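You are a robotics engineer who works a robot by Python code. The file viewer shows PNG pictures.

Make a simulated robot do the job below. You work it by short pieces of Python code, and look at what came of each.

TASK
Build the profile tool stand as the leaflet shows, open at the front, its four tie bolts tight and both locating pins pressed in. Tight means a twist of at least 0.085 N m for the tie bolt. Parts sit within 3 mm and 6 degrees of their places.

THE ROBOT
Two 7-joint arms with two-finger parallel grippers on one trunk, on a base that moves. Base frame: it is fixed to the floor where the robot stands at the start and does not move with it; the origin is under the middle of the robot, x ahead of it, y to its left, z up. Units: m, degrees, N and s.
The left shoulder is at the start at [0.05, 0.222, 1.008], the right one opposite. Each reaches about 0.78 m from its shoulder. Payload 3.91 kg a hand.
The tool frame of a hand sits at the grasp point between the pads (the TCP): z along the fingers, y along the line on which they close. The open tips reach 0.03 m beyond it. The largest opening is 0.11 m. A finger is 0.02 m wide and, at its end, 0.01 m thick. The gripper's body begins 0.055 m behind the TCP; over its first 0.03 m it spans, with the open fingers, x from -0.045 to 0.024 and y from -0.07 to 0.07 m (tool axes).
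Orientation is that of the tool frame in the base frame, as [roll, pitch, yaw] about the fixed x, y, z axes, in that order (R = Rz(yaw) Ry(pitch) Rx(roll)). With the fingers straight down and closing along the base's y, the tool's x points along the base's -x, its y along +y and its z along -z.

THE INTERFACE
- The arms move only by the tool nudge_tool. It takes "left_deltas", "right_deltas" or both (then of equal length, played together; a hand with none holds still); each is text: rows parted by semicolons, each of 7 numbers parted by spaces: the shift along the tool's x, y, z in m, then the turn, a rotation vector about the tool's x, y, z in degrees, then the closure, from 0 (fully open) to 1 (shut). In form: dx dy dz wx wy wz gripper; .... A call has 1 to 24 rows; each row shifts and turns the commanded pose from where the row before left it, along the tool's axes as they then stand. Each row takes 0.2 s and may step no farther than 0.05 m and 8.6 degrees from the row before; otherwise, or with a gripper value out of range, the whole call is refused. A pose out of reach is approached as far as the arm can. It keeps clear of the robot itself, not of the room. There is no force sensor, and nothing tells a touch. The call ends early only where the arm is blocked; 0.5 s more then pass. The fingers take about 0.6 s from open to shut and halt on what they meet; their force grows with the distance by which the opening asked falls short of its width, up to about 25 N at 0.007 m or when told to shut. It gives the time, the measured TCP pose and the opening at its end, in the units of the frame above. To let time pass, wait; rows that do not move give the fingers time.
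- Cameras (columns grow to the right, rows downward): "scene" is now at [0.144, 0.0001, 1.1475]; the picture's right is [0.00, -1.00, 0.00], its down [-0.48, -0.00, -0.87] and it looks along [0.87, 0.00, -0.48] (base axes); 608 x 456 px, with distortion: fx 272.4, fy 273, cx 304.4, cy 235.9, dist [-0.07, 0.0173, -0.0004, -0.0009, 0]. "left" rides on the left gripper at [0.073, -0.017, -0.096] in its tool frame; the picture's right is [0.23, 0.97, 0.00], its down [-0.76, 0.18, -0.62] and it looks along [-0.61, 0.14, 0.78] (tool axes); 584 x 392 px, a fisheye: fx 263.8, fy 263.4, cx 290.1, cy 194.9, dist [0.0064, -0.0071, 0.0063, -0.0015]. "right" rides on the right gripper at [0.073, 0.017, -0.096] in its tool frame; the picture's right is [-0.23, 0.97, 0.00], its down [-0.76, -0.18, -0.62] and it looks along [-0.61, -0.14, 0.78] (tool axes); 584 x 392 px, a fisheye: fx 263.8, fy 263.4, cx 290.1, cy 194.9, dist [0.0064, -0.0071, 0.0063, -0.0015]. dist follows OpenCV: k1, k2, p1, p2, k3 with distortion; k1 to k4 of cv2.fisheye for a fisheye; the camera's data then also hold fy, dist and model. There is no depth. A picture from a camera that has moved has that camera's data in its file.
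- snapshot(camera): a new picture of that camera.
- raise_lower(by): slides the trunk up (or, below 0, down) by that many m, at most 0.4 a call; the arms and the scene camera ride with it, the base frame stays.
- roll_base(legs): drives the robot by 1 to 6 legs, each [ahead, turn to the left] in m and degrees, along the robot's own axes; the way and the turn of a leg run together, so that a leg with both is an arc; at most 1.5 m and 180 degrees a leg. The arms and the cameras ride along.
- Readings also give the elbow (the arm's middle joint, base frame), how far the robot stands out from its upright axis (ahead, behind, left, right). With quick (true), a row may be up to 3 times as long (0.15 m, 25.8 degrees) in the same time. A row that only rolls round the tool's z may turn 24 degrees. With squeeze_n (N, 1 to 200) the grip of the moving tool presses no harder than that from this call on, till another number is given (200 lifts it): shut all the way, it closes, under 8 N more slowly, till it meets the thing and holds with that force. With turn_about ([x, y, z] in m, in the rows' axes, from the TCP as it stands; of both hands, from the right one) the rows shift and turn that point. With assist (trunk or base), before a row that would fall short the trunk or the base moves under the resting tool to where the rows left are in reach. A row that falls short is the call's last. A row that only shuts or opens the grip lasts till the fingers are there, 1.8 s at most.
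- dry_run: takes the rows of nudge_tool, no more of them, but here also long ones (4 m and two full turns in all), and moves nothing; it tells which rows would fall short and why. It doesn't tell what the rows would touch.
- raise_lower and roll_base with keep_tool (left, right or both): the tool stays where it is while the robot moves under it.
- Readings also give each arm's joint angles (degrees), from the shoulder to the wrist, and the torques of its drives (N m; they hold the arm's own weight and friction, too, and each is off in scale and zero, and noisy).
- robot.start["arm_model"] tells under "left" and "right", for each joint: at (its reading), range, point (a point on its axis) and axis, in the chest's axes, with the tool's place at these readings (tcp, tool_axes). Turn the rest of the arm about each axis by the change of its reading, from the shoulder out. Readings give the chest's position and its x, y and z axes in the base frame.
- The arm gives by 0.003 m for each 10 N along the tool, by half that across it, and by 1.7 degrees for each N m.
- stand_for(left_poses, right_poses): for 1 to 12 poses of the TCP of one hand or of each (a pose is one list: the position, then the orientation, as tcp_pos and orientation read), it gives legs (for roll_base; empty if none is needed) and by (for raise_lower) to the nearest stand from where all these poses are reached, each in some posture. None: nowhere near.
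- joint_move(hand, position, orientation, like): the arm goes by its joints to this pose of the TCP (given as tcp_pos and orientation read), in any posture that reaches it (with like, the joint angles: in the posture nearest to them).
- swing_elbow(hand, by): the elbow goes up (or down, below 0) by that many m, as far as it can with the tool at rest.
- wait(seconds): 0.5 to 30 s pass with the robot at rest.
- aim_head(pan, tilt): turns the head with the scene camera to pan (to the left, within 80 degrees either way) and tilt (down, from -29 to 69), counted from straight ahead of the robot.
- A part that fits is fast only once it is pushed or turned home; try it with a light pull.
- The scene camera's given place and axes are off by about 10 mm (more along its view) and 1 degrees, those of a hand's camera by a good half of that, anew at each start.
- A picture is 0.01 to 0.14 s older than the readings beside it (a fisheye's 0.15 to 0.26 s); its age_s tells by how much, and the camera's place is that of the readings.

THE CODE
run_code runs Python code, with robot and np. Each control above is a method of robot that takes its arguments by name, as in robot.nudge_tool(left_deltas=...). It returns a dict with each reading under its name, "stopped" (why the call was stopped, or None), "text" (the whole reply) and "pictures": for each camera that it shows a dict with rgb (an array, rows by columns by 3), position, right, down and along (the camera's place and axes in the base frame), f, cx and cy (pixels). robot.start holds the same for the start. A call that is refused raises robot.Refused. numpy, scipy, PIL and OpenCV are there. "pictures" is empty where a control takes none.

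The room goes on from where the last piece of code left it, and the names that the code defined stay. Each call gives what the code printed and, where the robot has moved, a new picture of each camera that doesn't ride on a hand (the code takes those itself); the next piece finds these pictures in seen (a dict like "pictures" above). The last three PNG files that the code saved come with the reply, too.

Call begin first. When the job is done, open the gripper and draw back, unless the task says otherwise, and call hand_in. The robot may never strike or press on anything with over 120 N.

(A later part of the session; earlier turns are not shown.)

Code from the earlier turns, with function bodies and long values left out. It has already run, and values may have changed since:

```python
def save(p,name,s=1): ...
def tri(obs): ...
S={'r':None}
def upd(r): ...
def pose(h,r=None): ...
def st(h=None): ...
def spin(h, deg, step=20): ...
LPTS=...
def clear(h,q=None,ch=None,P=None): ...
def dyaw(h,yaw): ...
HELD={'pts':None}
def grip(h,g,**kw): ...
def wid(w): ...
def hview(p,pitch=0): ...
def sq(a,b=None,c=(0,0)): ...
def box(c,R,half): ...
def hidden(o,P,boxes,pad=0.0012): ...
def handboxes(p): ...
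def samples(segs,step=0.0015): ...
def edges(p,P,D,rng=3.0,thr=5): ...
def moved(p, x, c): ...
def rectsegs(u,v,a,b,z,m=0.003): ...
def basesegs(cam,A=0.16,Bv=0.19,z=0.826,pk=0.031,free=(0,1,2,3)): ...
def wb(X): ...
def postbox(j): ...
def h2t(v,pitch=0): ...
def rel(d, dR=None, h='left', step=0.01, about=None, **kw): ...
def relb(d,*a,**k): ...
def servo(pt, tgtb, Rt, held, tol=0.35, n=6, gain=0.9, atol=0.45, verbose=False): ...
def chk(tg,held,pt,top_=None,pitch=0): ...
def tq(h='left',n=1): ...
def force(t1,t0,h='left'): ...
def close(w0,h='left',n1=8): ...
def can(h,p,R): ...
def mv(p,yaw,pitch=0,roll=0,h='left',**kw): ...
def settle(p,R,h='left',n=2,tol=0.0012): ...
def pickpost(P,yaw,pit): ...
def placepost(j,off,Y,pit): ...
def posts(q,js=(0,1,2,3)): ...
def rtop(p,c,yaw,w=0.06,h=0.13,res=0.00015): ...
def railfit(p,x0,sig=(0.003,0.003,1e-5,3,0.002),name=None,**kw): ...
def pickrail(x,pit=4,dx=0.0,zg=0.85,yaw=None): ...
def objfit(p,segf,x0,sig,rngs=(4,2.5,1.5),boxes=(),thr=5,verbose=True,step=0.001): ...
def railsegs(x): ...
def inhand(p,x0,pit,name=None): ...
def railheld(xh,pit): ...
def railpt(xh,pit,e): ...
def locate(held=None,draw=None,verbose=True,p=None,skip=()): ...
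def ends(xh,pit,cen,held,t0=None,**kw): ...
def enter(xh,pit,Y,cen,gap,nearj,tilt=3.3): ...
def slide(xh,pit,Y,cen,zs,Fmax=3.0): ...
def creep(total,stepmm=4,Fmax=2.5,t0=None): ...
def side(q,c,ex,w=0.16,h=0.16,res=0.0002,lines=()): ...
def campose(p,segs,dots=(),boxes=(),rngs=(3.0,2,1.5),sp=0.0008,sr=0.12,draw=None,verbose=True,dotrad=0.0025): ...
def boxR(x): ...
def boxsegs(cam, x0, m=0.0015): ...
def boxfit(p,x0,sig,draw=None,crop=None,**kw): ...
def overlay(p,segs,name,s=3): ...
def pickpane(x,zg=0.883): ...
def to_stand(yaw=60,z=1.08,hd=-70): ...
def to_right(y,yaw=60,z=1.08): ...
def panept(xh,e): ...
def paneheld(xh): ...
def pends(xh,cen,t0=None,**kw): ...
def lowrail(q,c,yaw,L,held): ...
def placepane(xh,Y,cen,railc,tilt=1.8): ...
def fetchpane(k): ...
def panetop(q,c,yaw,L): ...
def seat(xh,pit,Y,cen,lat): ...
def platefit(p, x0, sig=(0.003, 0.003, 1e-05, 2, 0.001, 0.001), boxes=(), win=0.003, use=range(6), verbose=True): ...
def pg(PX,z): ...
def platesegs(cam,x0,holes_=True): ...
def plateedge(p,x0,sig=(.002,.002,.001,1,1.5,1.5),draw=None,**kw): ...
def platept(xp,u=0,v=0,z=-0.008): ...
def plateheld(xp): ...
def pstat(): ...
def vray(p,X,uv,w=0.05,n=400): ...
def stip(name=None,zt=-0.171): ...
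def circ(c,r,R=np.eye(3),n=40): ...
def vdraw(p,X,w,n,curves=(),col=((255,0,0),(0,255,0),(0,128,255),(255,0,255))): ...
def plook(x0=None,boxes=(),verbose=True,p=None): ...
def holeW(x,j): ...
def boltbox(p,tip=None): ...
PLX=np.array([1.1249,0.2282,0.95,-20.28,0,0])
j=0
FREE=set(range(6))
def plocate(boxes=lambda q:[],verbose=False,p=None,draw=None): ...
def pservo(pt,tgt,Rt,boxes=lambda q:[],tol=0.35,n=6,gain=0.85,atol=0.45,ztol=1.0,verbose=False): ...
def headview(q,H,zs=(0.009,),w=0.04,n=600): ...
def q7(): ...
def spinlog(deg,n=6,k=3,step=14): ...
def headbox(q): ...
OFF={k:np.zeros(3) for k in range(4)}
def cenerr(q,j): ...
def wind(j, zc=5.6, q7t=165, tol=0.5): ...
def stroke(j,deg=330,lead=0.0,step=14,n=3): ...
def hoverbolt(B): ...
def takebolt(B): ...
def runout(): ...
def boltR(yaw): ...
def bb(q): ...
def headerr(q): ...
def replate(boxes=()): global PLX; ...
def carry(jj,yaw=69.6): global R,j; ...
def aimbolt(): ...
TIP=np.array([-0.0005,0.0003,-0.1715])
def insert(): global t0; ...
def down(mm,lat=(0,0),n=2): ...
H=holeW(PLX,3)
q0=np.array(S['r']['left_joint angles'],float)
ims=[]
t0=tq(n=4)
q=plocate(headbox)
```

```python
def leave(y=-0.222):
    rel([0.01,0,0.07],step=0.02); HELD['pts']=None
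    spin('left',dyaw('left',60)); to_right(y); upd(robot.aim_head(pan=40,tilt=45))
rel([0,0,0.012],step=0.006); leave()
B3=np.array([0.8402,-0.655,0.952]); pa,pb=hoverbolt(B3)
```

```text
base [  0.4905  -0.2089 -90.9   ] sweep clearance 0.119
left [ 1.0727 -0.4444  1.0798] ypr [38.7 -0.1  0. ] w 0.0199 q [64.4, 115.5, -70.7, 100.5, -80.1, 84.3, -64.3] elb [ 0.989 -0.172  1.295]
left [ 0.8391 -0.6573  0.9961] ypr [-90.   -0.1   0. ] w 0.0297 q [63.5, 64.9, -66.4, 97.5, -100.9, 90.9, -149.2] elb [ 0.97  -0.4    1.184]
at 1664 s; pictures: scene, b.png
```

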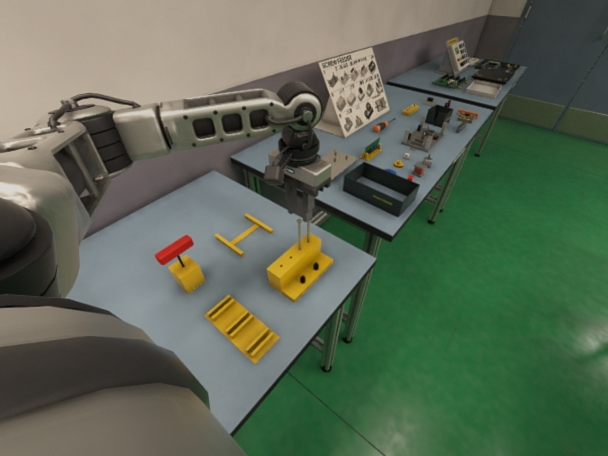

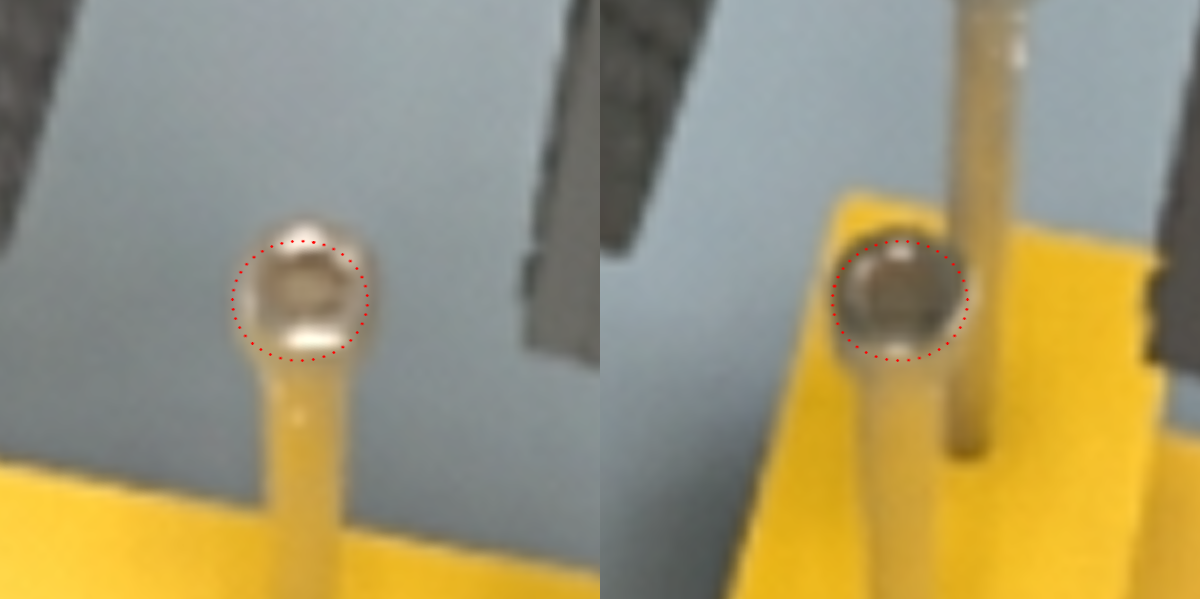

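```python
X,res=tri([(pa,vray(pa,B3,(304,283),0.04,600)),(pb,vray(pb,B3,(300,291),0.04,600))]); print(X,res)
B3=np.array([X[0],X[1],0.952]); c=takebolt(B3); runout()
```

```text
[ 0.8404 -0.6551  0.9535] [0.3, 0.3]
head in hand [  0.62  -1.5  -21.8 ]
(0.0092, 0.009)
F [-0.7 -0.2  0.1]
left [ 0.8411 -0.6545  1.1387] ypr [-90.1  -0.2   0.2] w 0.0089 q [82.3, 63.8, -63.3, 96.4, -91.3, 110.1, -147.8] elb [ 0.969 -0.417  1.232]
[-0.7484 -0.6632  0.    ]
at 1687 s; pictures: scene, a.png, b.png, c.png
```

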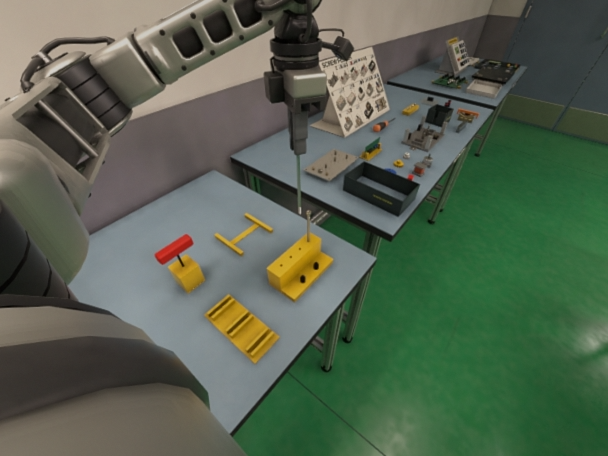

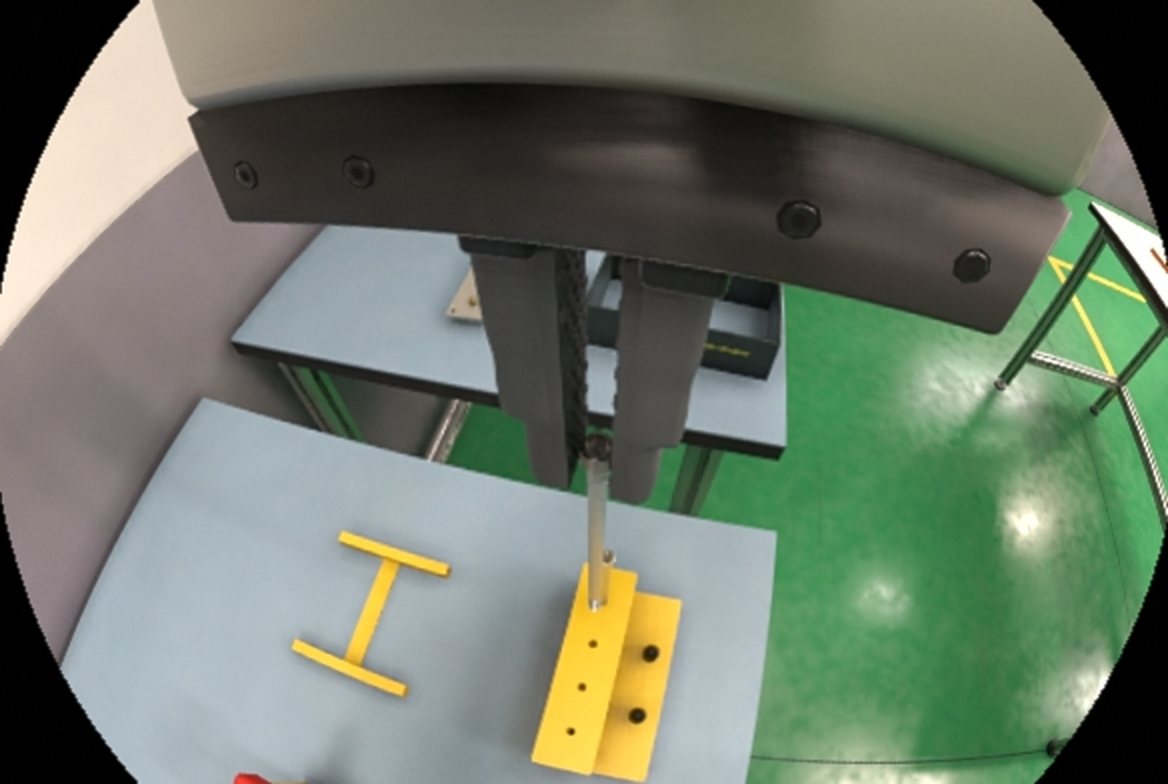

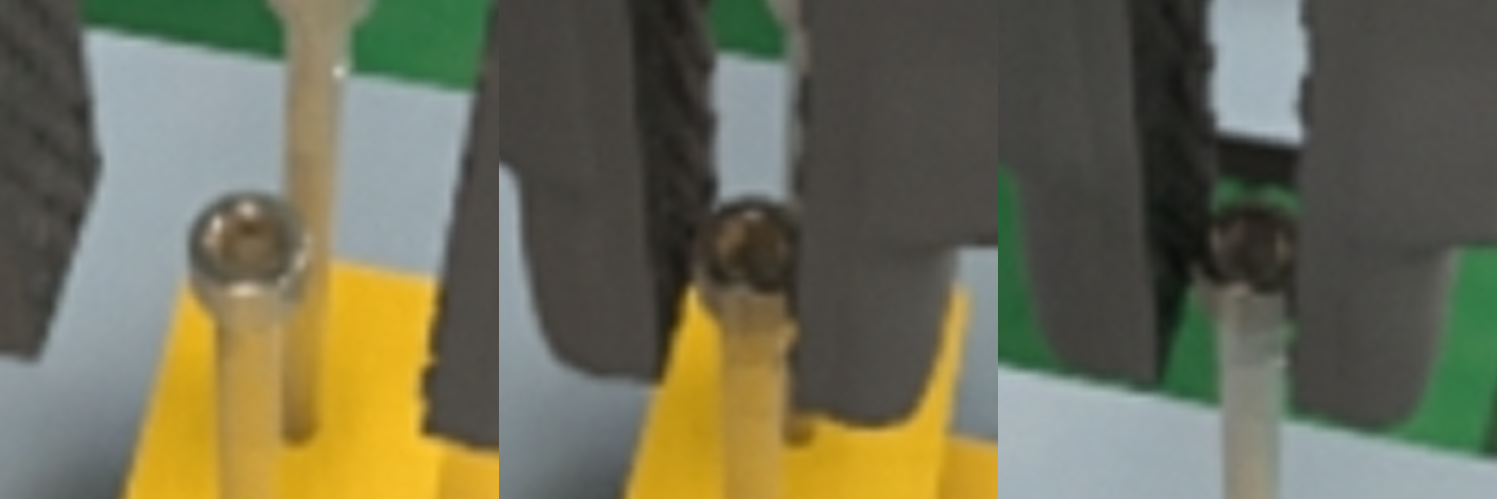

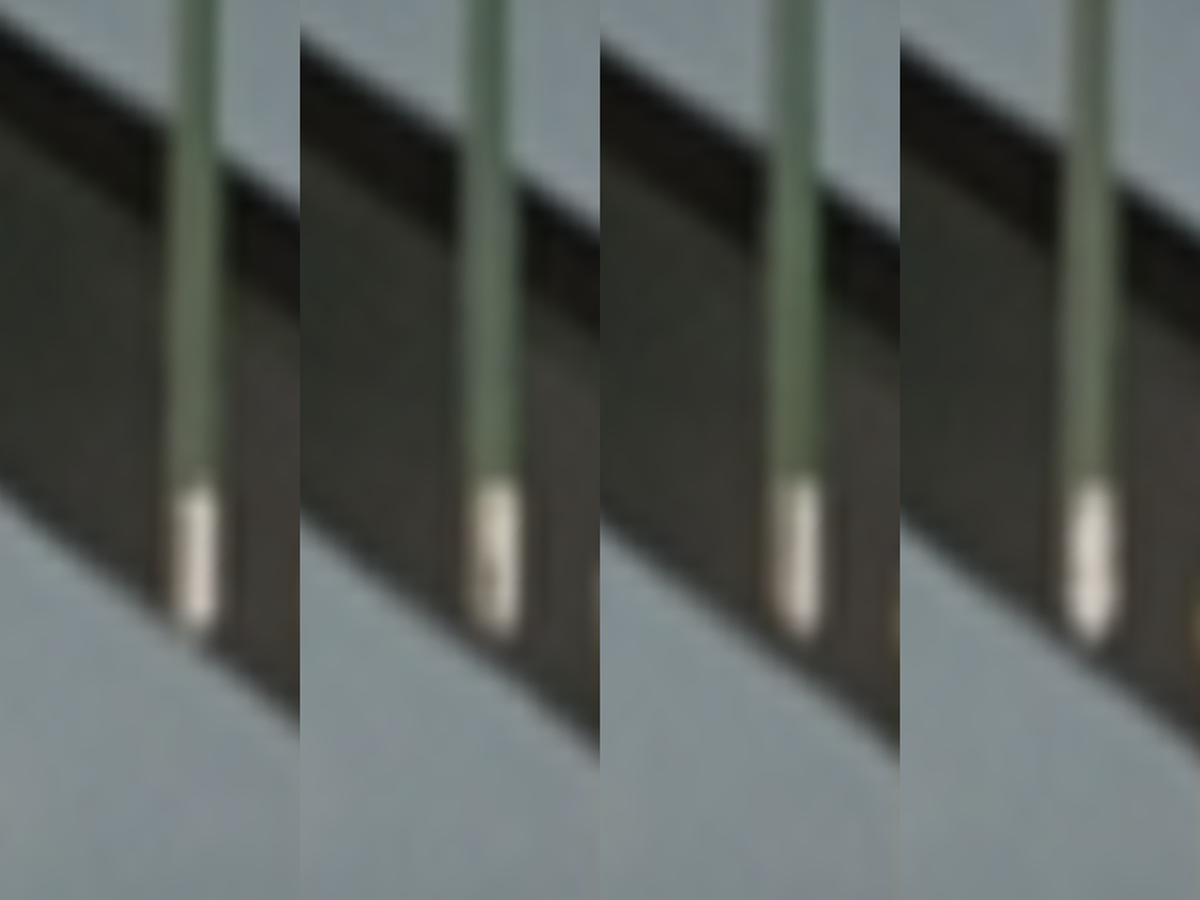

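```python
TIP=np.array([0.0002,-0.0004,-0.171]); HEAD=np.array([0.0003,-0.0003,-0.024])
carry(1); q,e=aimbolt()
```

```text
base [  0.4896   0.1818 -89.7   ] sweep clearance 0.135
base [  0.4872   0.1812 -69.6   ] sweep clearance 0.137
left [1.1099 0.2096 1.1679] ypr [81.3 -0.  -0.2] w 0.0089 q [68.4, 119.9, -57.8, 98.0, -77.5, 101.2, -46.9] elb [0.922 0.421 1.298]
  platefit [1, 4, 5] [-0.03 -0.1   0.03  0.01 -0.    0.1 ]
plate moved in my frame by [-0.27 -0.94] -0.06
left [1.1493 0.1501 1.131 ] ypr [69.4  0.1  0.3] w 0.0089 q [61.5, 106.7, -55.6, 87.9, -82.2, 97.5, -56.8] elb [0.968 0.368 1.279]
[0.1282 0.1604 0.2374 0.191  0.2413]
  err [-0.45  1.07  6.36] ang [-0.13 -0.21  0.19]
  err [-0.83  0.44  0.67] ang [-0.11 -0.32  0.13]
  err [ 0.33  0.24 -0.34] ang [-0.14 -0.28  0.14]
at 1703 s; pictures: scene, b.png, a.png
```

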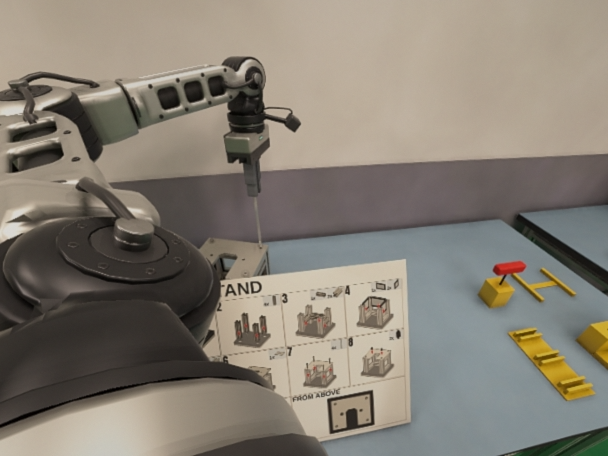

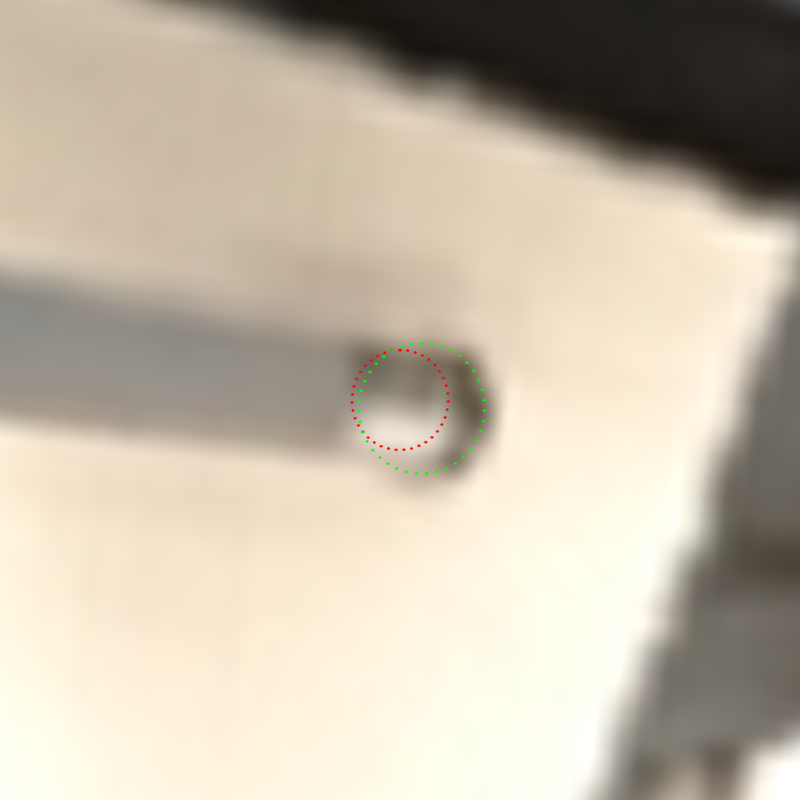

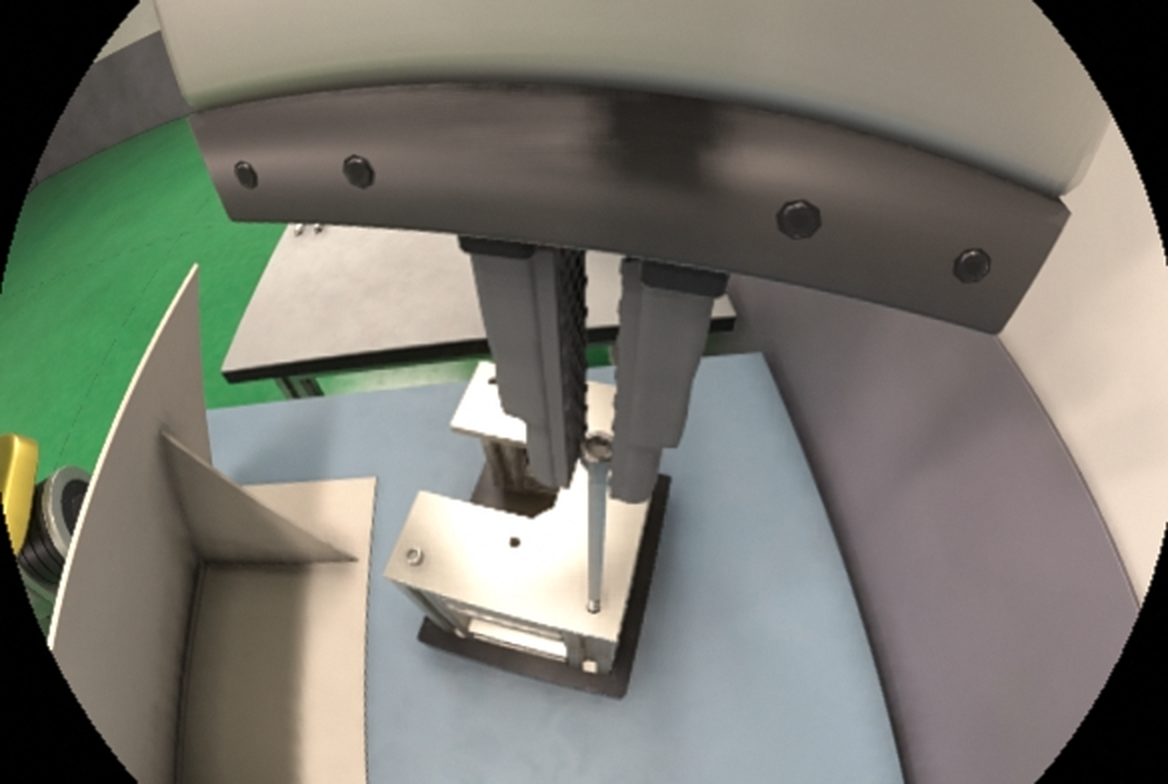

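```python
F,e,q=insert(); st('left')
if e[2]<-137:
    grip('left',wid(0.02)); FREE.discard(j); H=holeW(PLX,j); rel([0,0,0.003],step=0.003)
    q0=np.array(S['r']['left_joint angles'],float); cm=9
    for a in range(-170,171,20):
        qq=q0.copy(); qq[6]=a; cm=min(cm,clear('left',qq).min())
    print('min clearance',cm)
    ims=[headview(plocate(headbox),H,w=0.03,n=450)[:449,:449]]
    if cm>0.045:
        for i in range(3):
            q=wind(j,5.8); ims.append(headview(q,H,w=0.03,n=450)[:449,:449]); q=stroke(j,328,0.7)
        t0=tq(n=4); rel([0,0,0.0012],step=0.002); print('pull',force(tq(n=4),t0)); q=plocate(headbox); print(np.round(cenerr(q,j),2))
        grip('left',wid(0.02)); q=plocate(headbox); save(headview(q,H),'a.png')
    save(np.hstack(ims),'b.png')
```

```text
F [ 0.1 -0.1 -0.3] tip [ 0.36 -0.04  1.5 ] head [ 0.97 -0.18]
F [ 0.2 -0.   0.2] tip [ 0.58  0.08 -0.53] head [ 1.35 -0.08]
F [-0.  -0.  -0.3] tip [ 0.69  0.02 -2.42] head [ 1.35 -0.2 ]
F [ 0.  -0.1  0. ] tip [ 0.07 -0.03 -4.48] head [ 0.97 -0.32]
F [ 0.1 -0.  -0.5] tip [ 0.11 -0.02 -6.87] head [ 0.85 -0.57]
F [ 0.1 -0.1  0.3] tip [ 0.11 -0.24 -8.6 ] head [ 0.87 -0.71]
F [ 0.1 -0.3 -0.2] tip [  0.09   0.06 -11.07] head [ 0.84 -0.39]
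F [ 0.1 -0.3 -0.6] tip [  0.04   0.12 -13.17] head [ 0.78 -0.28]
F [-0.2 -0.4 -0.3] tip [  0.13  -0.14 -15.07] head [ 0.95 -0.5 ]
F [-0.2 -0.  -0.1] tip [ -0.71   0.05 -30.34] head [ 0.01 -0.32]
F [-0.1 -0.2 -0.4] tip [ -0.2    0.33 -44.42] head [ 0.62 -0.1 ]
F [-0.1 -0.1  0.7] tip [  0.01  -0.02 -59.17] head [ 0.66 -0.36]
F [-0.3 -0.2 -0.3] tip [  0.03   0.76 -75.22] head [0.51 0.43]
F [-0.  -0.2  0.4] tip [ -0.75   0.14 -90.34] head [-0.23 -0.19]
F [ 0.  -0.  -1.3] tip [  -0.74   -0.03 -105.11] head [-0.17 -0.32]
F [-0.1  0.3  0.6] tip [  -0.57    0.05 -119.9 ] head [-0.03 -0.13]
F [-0.1 -0.5 -1.4] tip [  -0.25    0.11 -129.84] head [ 0.26 -0.18]
F [-0.1 -0.2 -0.2] tip [  -0.21    0.02 -133.53] head [ 0.2  -0.36]
F [ 0.2 -0.3 -0.8] tip [  -0.04    0.   -136.1 ] head [ 0.38 -0.39]
F [-0.1  0.1 -1.4] tip [  -0.34    0.45 -139.12] head [0.3  0.01]
left [1.1496 0.1503 0.9818] ypr [69.5  0.1  0.4] w 0.0089 q [56.9, 103.6, -78.6, 88.5, -81.5, 69.8, -56.8] elb [0.974 0.352 1.27 ]
min clearance 0.12163330028253477
  wind 3 [-0.27 -0.25  0.47] q [47.9, 104.8, -71.9, 89.2, -79.1, 67.5, 164.7]
  stroke w (0.0092, 0.0089) 0.0088 q7 -163 tq 0.100 0.037 cen [ 0.73 -0.32  4.45]
  wind 2 [-0.41 -0.29  0.16] q [51.6, 103.7, -75.6, 88.6, -80.3, 67.6, 165.0]
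  stroke w (0.0091, 0.009) 0.0089 q7 -163 tq -0.080 0.003 cen [ 0.56 -0.18  4.79]
  wind 4 [ 0.24 -0.05 -0.01] q [51.6, 103.9, -75.7, 88.4, -79.9, 67.5, 164.6]
  stroke w (0.0089, 0.0088) 0.0088 q7 -163 tq -0.020 0.003 cen [0.11 0.14 4.99]
pull [-0.044  -0.2654  0.0821]
[ 0.54 -0.2   6.39]
at 1828 s; pictures: scene, a.png, b.png
```

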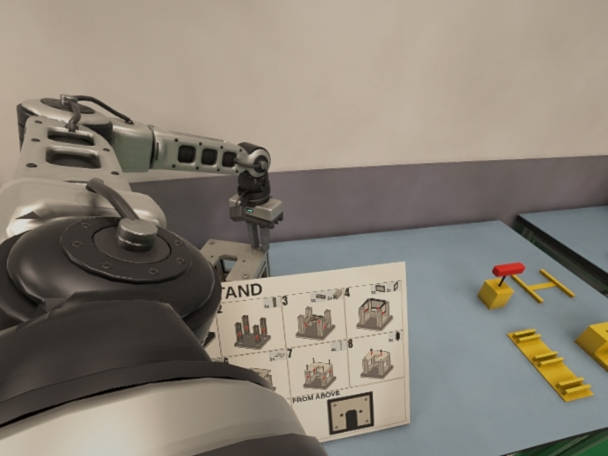

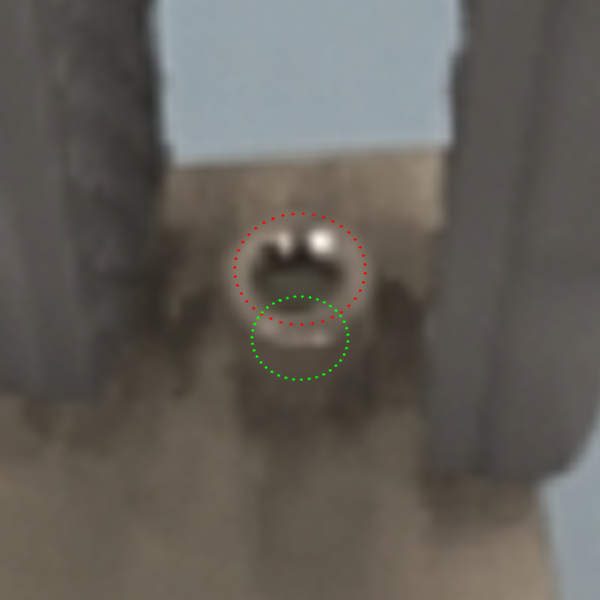

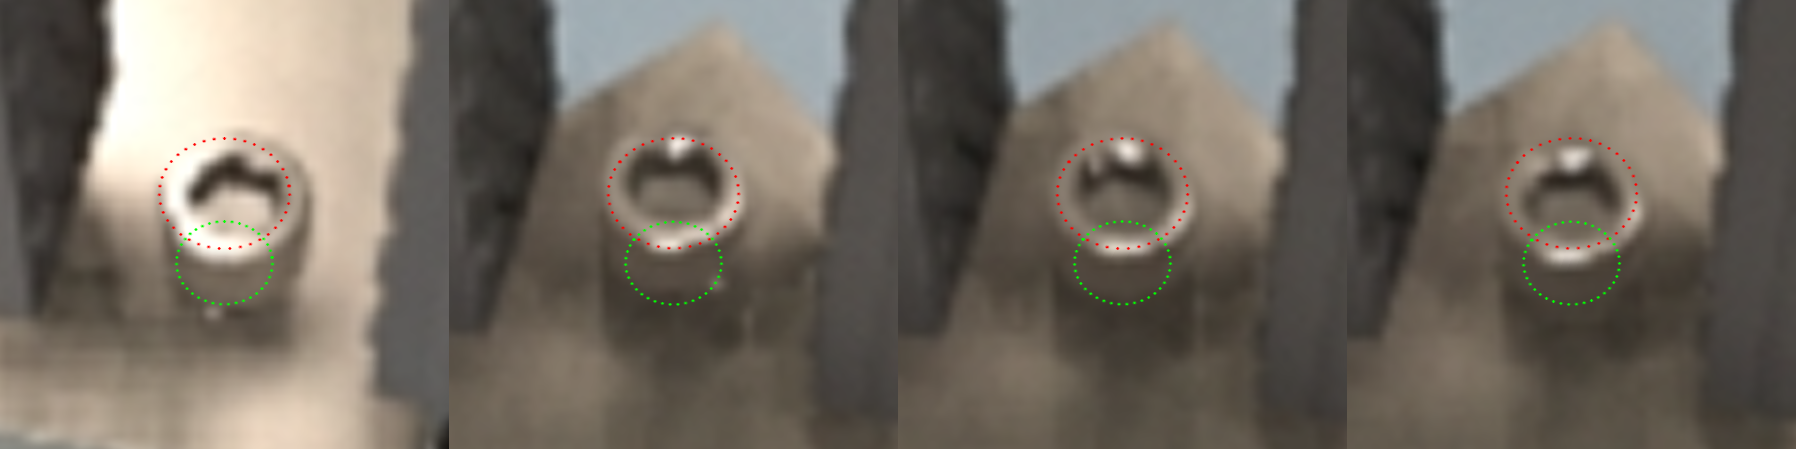

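```python
rel([0,0,-0.0008],step=0.002); t0=tq(n=4); q=plocate(headbox); print(np.round(cenerr(q,j),2))
print(close(0.016)); ims=[]
for i in range(5):
    F=force(tq(n=4),t0); q=plocate(headbox); print(np.round(F,1),np.round(cenerr(q,j),2),pose('left')[0][2]); ims.append(headview(q,H,w=0.03,n=360)[:359,:359])
    if F[2]<-4: break
    rel([0,0,0.001],step=0.002)
grip('left',wid(0.02)); q=plocate(headbox); ims.append(headview(q,H,w=0.03,n=360)[:359,:359]); save(np.hstack(ims),'b.png')
```

```text
[0.19 0.43 6.19]
(0.0086, 0.0086)
[-0.1  0.2  0.4] [0.05 0.29 6.34] 0.982
[-2.4  0.2 -5.8] [0.02 0.17 6.3 ] 0.982
at 1840 s; pictures: scene, b.png
```

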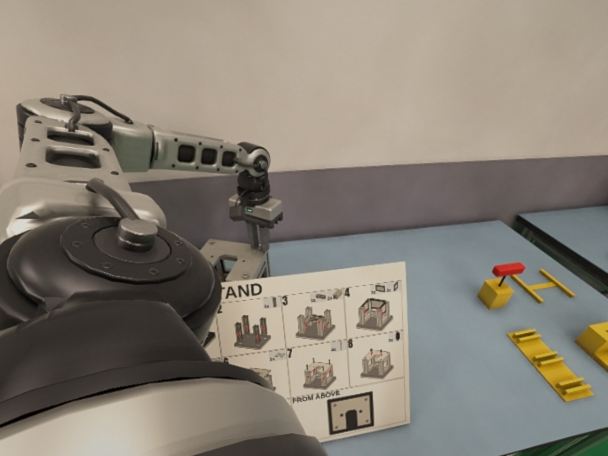

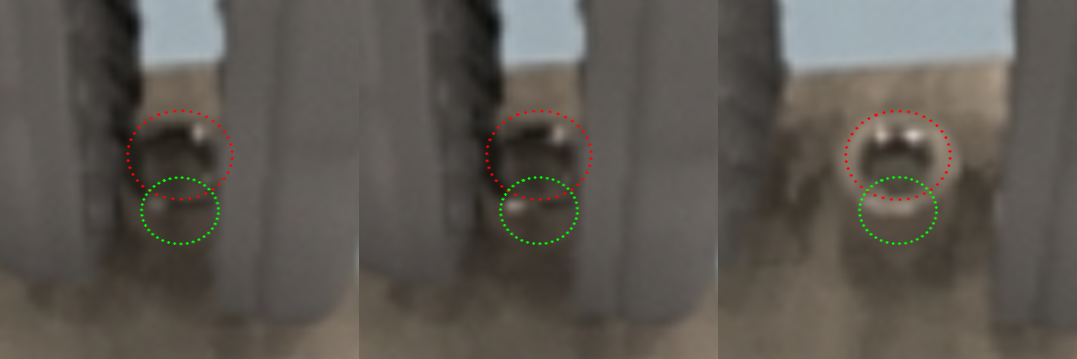

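```python
rel([0,0,0.012],step=0.006); leave(-0.25)
B4=np.array([0.8402,-0.687,0.952]); pa,pb=hoverbolt(B4)
```

```text
base [  0.4983  -0.2486 -88.8   ] sweep clearance 0.120
left [ 1.093  -0.4592  1.0799] ypr [40.6  0.1 -0. ] w 0.0195 q [61.9, 116.0, -70.1, 99.5, -79.3, 82.6, -65.6] elb [ 0.992 -0.189  1.304]
left [ 0.8413 -0.6875  0.9955] ypr [-90.1  -0.   -0.2] w 0.0301 q [63.3, 62.1, -65.9, 97.6, -101.8, 91.6, -148.5] elb [ 0.978 -0.433  1.18 ]
at 1858 s; pictures: scene, b.png
```

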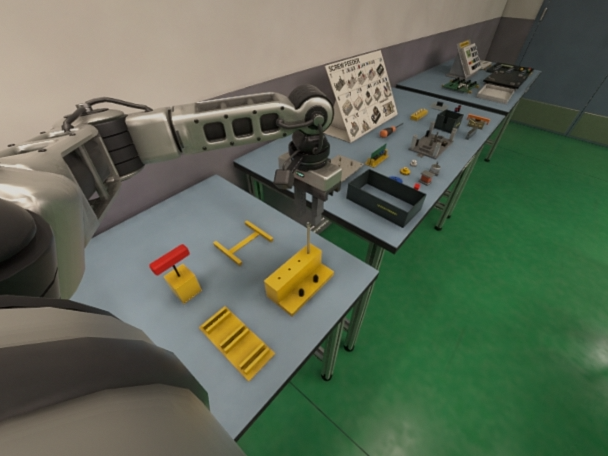

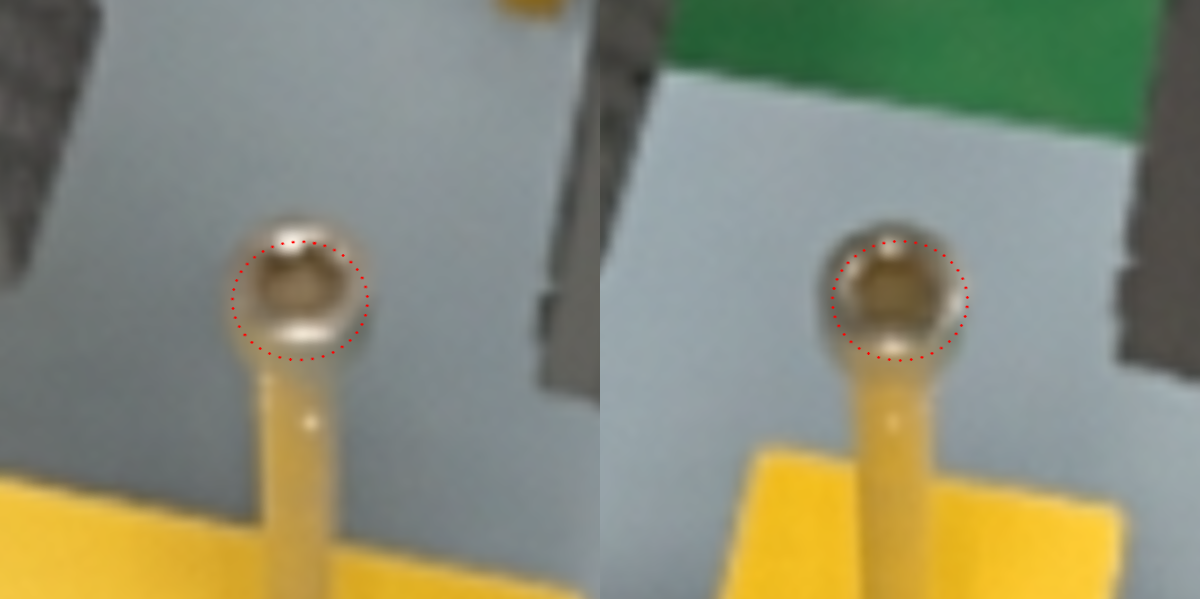

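```python
X,res=tri([(pa,vray(pa,B4,(299,280),0.04,600)),(pb,vray(pb,B4,(293,288),0.04,600))]); print(X,res)
B4=np.array([X[0],X[1],0.9522]); c=takebolt(B4); runout()
```

```text
[ 0.8406 -0.6868  0.9538] [0.0, 0.0]
head in hand [ -2.14  -0.08 -22.9 ]
(0.0092, 0.0087)
F [ 0.1 -0.  -0.9]
left [ 0.8407 -0.6859  1.1387] ypr [-90.4  -0.    0.3] w 0.0087 q [86.4, 61.6, -68.8, 96.9, -89.7, 108.2, -146.4] elb [ 0.975 -0.447  1.242]
[-0.7576 -0.6527  0.    ]
at 1882 s; pictures: scene, a.png, b.png, c.png
```

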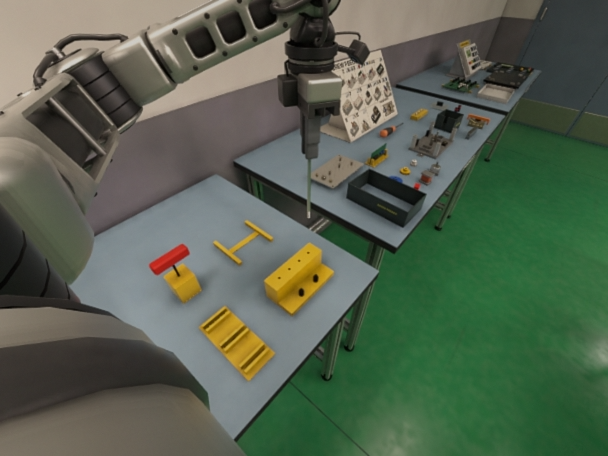

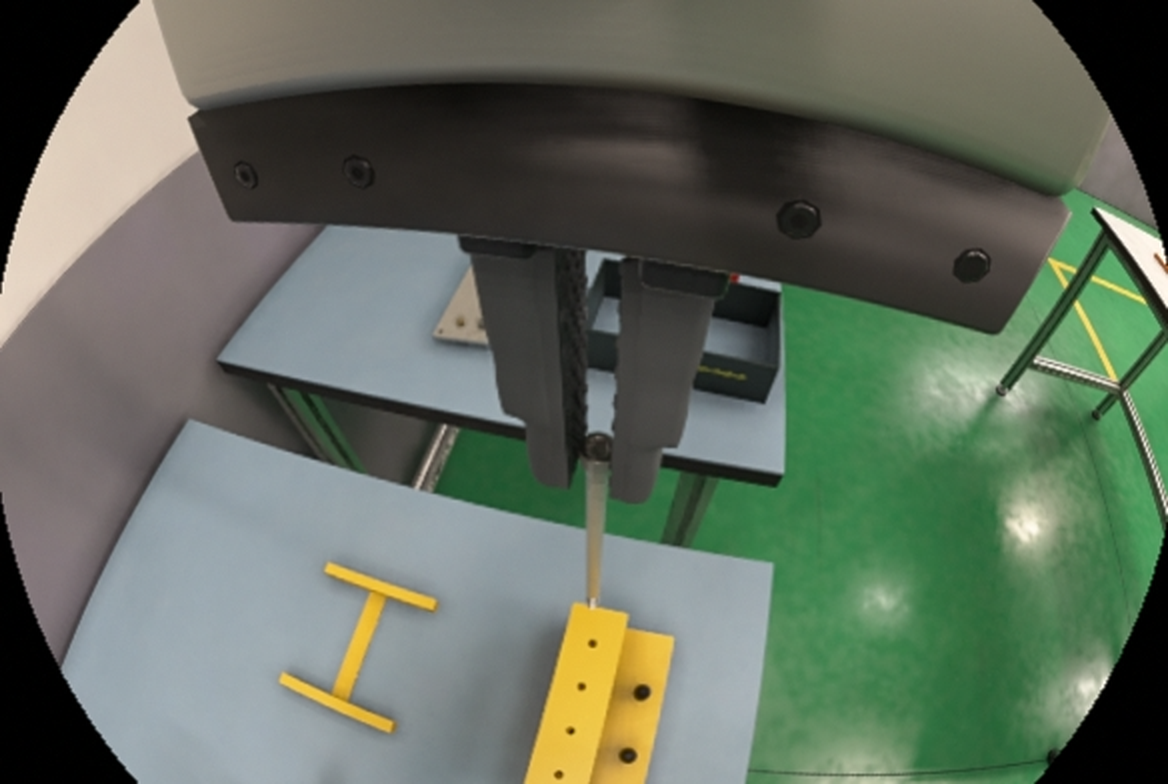

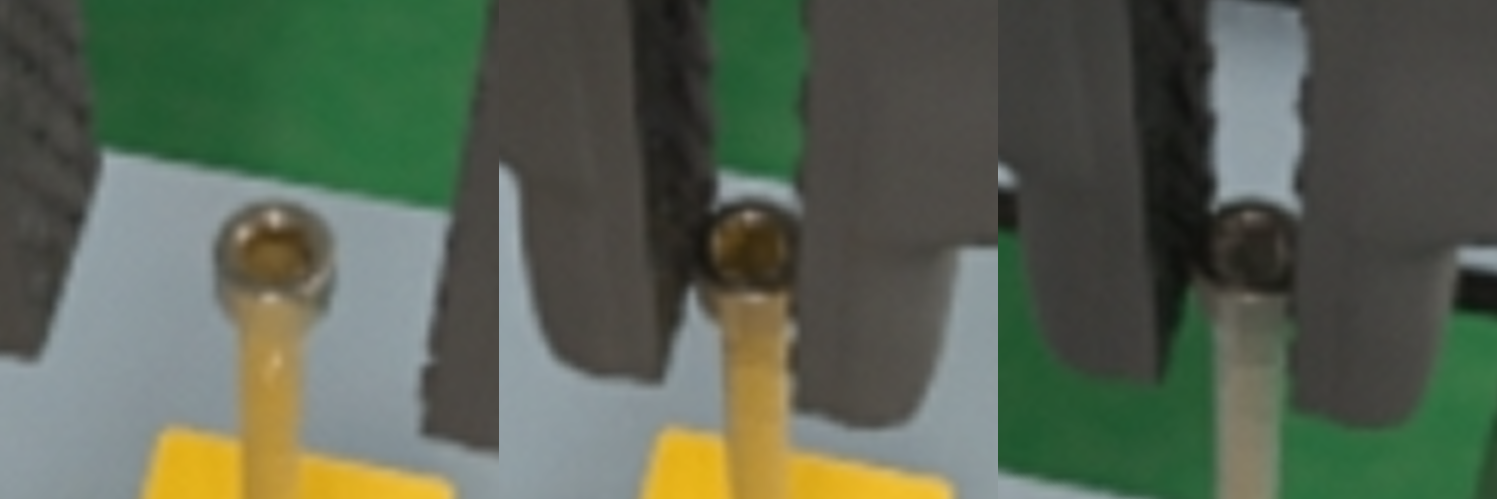

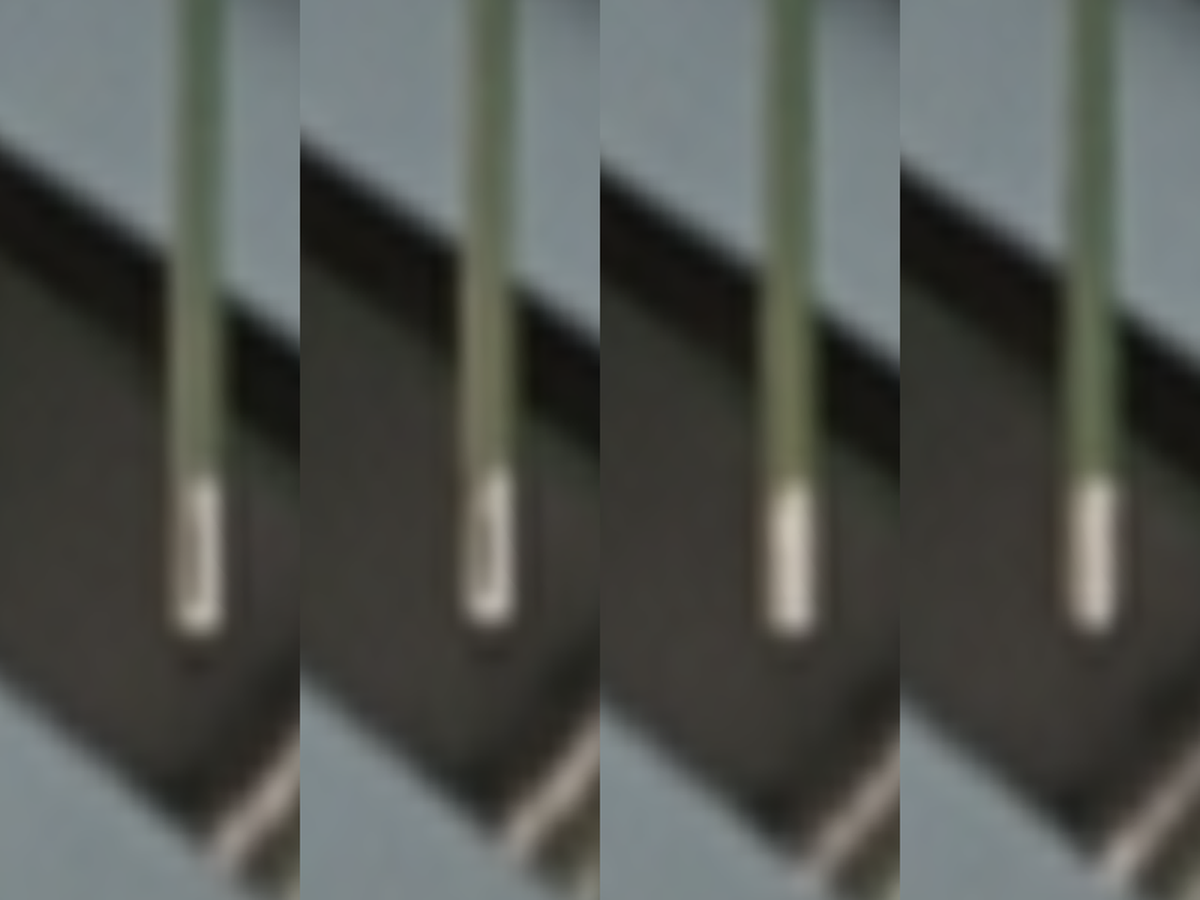

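```python
TIP=np.array([0.0004,0.0005,-0.171]); HEAD=np.array([0.0003,-0.0003,-0.024])
carry(2); q,e=aimbolt()
```

```text
base [  0.4994   0.1913 -90.7   ] sweep clearance 0.127
base [  0.4986   0.1925 -69.7   ] sweep clearance 0.131
left [1.1133 0.193  1.1699] ypr [79.2 -0.   0.2] w 0.0087 q [69.4, 116.1, -56.8, 99.2, -78.5, 102.8, -44.1] elb [0.944 0.414 1.294]
  platefit [5] [-0.01 -0.01]
plate moved in my frame by [-1.59  0.76] -0.03
left [1.0999 0.3069 1.1312] ypr [69.9 -0.1 -0.5] w 0.0087 q [74.6, 135.6, -73.1, 104.2, -78.1, 92.7, -70.0] elb [0.865 0.477 1.3  ]
[0.1669 0.1955 0.1971 0.1502 0.2009]
  err [-1.82  0.24  8.25] ang [ 0.01  0.01 -0.32]
  err [-0.28 -0.05  1.  ] ang [ 0.03  0.06 -0.34]
at 1897 s; pictures: scene, b.png, a.png
```

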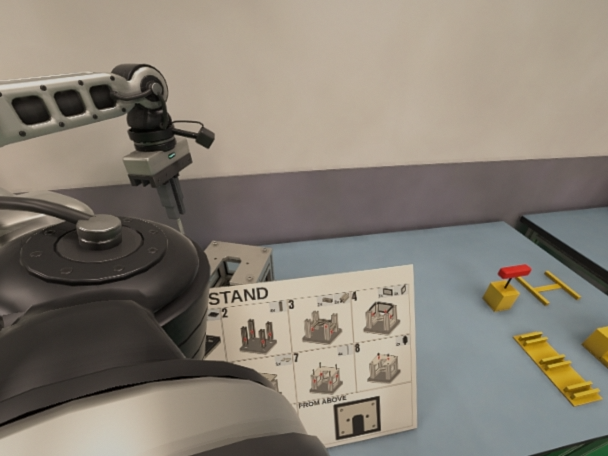

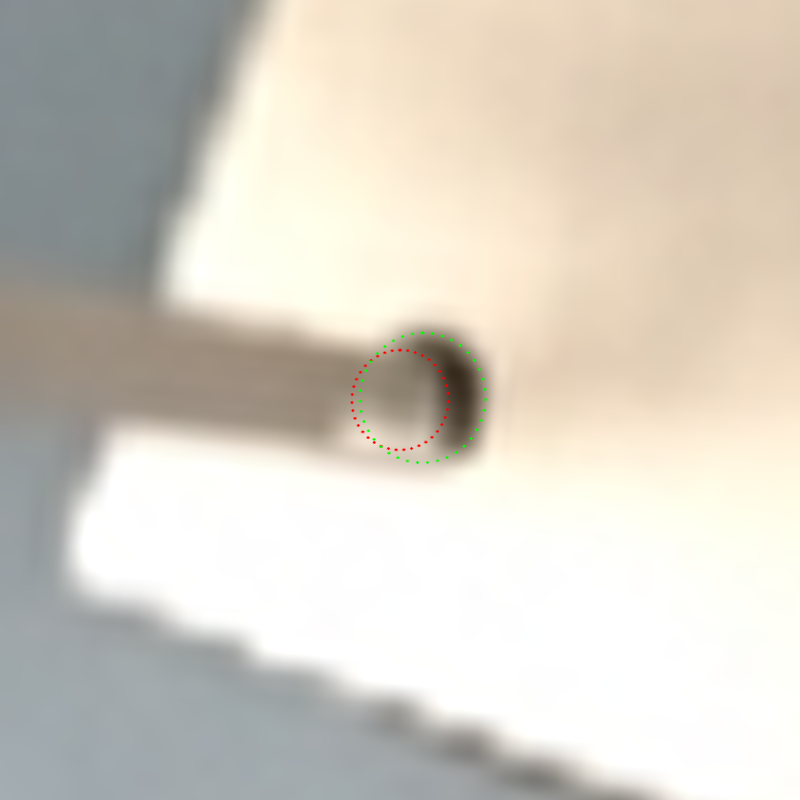

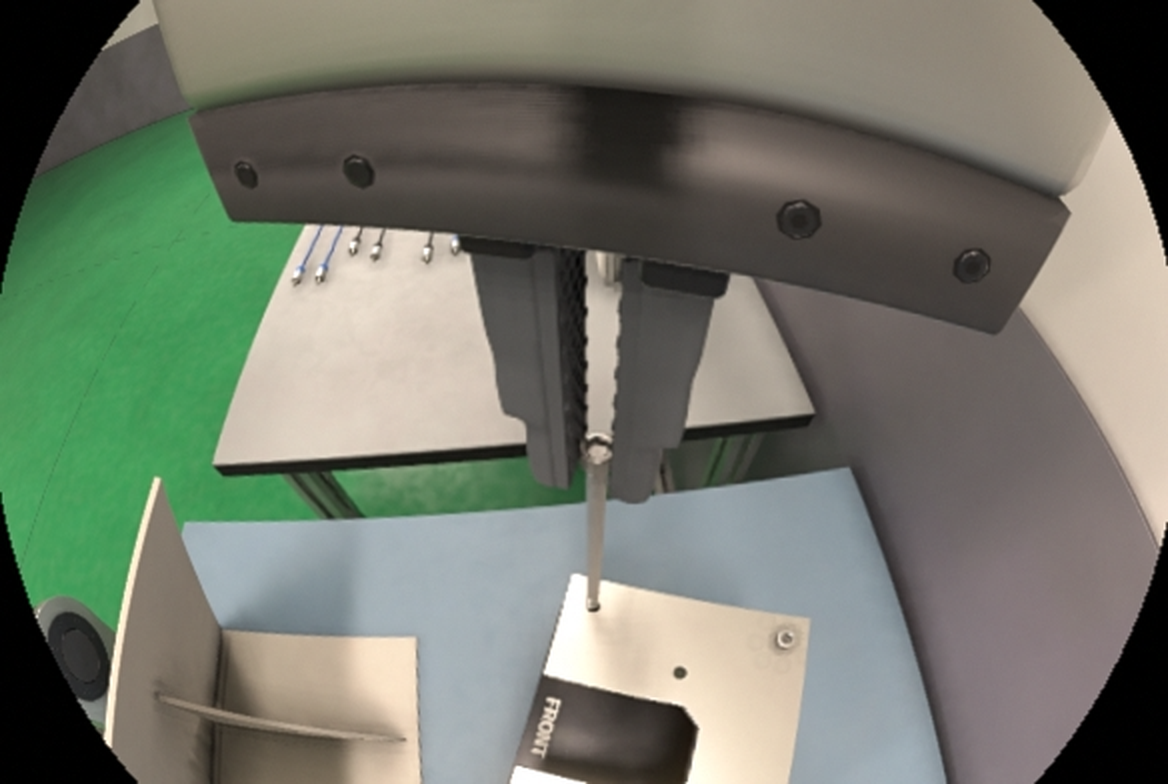

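```python
print([jj['range'] for jj in robot.start['arm_model']['left']['joints']] if 'joints' in robot.start['arm_model']['left'] else robot.start['arm_model']['left'].keys())
TIP=np.array([0.0004,0.0007,-0.171]); rel([0.0005,0,-0.001])
F,e,q=insert(); st('left')
def startthread(n=3,deg=328):
    global H
    grip('left',wid(0.02)); FREE.discard(j); H=holeW(PLX,j); rel([0,0,0.003],step=0.003)
    q0=np.array(S['r']['left_joint angles'],float); cm=9
    for a in range(-170,171,20):
        qq=q0.copy(); qq[6]=a; cm=min(cm,clear('left',qq).min())
    print('min clearance',cm)
    ims=[headview(plocate(headbox),H,w=0.03,n=450)[:449,:449]]
    if cm>0.045:
        for i in range(n):
            q=wind(j,5.8); ims.append(headview(q,H,w=0.03,n=450)[:449,:449]); q=stroke(j,deg,0.7)
        t0=tq(n=4); rel([0,0,0.0012],step=0.002); print('pull',force(tq(n=4),t0)); q=plocate(headbox); print(np.round(cenerr(q,j),2))
        grip('left',wid(0.02)); q=plocate(headbox); save(headview(q,H),'a.png')
    save(np.hstack(ims),'b.png')
if e[2]<-137: startthread()
```

```text
dict_keys(['at', 'range', 'point', 'axis', 'slides', 'tcp', 'tool_axes'])
F [-0.  -0.   0.8] tip [ 0.28 -1.04  1.4 ] head [ 0.5  -1.02]
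F [-0.  -0.   0.1] tip [ 0.42 -0.03 -0.71] head [ 0.49 -0.04]
F [-0.   0.2  0.4] tip [ 0.47 -0.03 -1.81] head [ 0.64 -0.13]
F [-0.2  0.3  1.4] tip [-0.25 -0.01 -3.69] head [-0.06 -0.09]
F [-0.1  0.3  0.7] tip [-0.19  0.1  -6.06] head [-0.23  0.16]
F [-0.   0.3  0.6] tip [-0.14  0.13 -8.32] head [-0.1   0.37]
F [0.2 0.3 0.6] tip [ -0.13   0.14 -10.25] head [-0.09  0.17]
F [ 0.   0.1 -0.1] tip [ -0.03   0.18 -11.46] head [0.18 0.06]
F [0.3 0.2 0.3] tip [ -0.07   0.33 -14.21] head [-0.01  0.27]
F [-0.1  0.3  0.6] tip [ -0.     0.51 -16.16] head [0.17 0.45]
F [-0.   0.1  0.1] tip [ -0.09  -0.28 -32.12] head [ 0.08 -0.41]
F [ 0.  -0.5 -1.5] tip [ -0.19   0.25 -46.89] head [-0.18  0.29]
F [0.1 0.1 0.5] tip [ -0.13   1.17 -61.13] head [-0.07  1.11]
F [0.  0.8 2.2] tip [  0.84   0.28 -77.  ] head [1.06 0.23]
F [ 0.1 -0.2 -0.3] tip [  0.53  -0.42 -92.48] head [ 0.58 -0.29]
F [-0.  -0.2 -0.1] tip [  -0.37    0.61 -106.33] head [-0.35  0.58]
F [-0.   0.3  0.4] tip [  -0.48    0.38 -121.7 ] head [-0.56  0.45]
F [0.  0.1 0.7] tip [   0.42    0.38 -129.45] head [0.52 0.43]
F [ 0.1 -0.   0.3] tip [   0.2    -0.4  -132.89] head [ 0.36 -0.4 ]
F [0.2 0.2 0.1] tip [   0.15   -0.46 -135.71] head [ 0.22 -0.35]
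F [-0.2  0.5 -0.7] tip [   0.09   -0.13 -137.81] head [ 0.24 -0.13]
F [-2.   0.8  1.6] tip [  -0.01   -0.14 -137.87] head [ 0.27 -0.12]
F [-2.1  2.5  8.5] tip [   0.07    0.13 -137.81] head [ 0.28 -0.11]
left [1.1023 0.3064 0.9809] ypr [70.  -0.  -0.4] w 0.0087 q [79.9, 130.7, -101.2, 103.7, -88.1, 70.0, -68.4] elb [0.886 0.472 1.268]
min clearance 0.07390937286932509
  wind 1 [-0.43  0.25 -0.2 ] q [78.0, 130.8, -101.2, 103.8, -87.0, 68.0, 164.7]
  stroke w (0.0093, 0.0089) 0.0088 q7 -164 tq 0.070 0.037 cen [-0.05  0.13  5.39]
  wind 2 [-0.32  0.31  0.31] q [77.3, 130.5, -101.0, 103.7, -86.8, 67.9, 165.1]
  stroke w (0.0091, 0.009) 0.0085 q7 -163 tq 0.090 0.043 cen [0.19 0.06 5.6 ]
  wind 3 [ 0.11 -0.26  0.27] q [75.4, 130.5, -99.6, 103.9, -85.6, 67.4, 165.1]
  stroke w (0.009, 0.0089) 0.0085 q7 -163 tq 0.090 0.040 cen [ 0.46 -0.07  5.6 ]
pull [ 0.0932  1.7964 -3.9836]
[ 0.65 -0.12  5.59]
at 2027 s; pictures: scene, a.png, b.png
```

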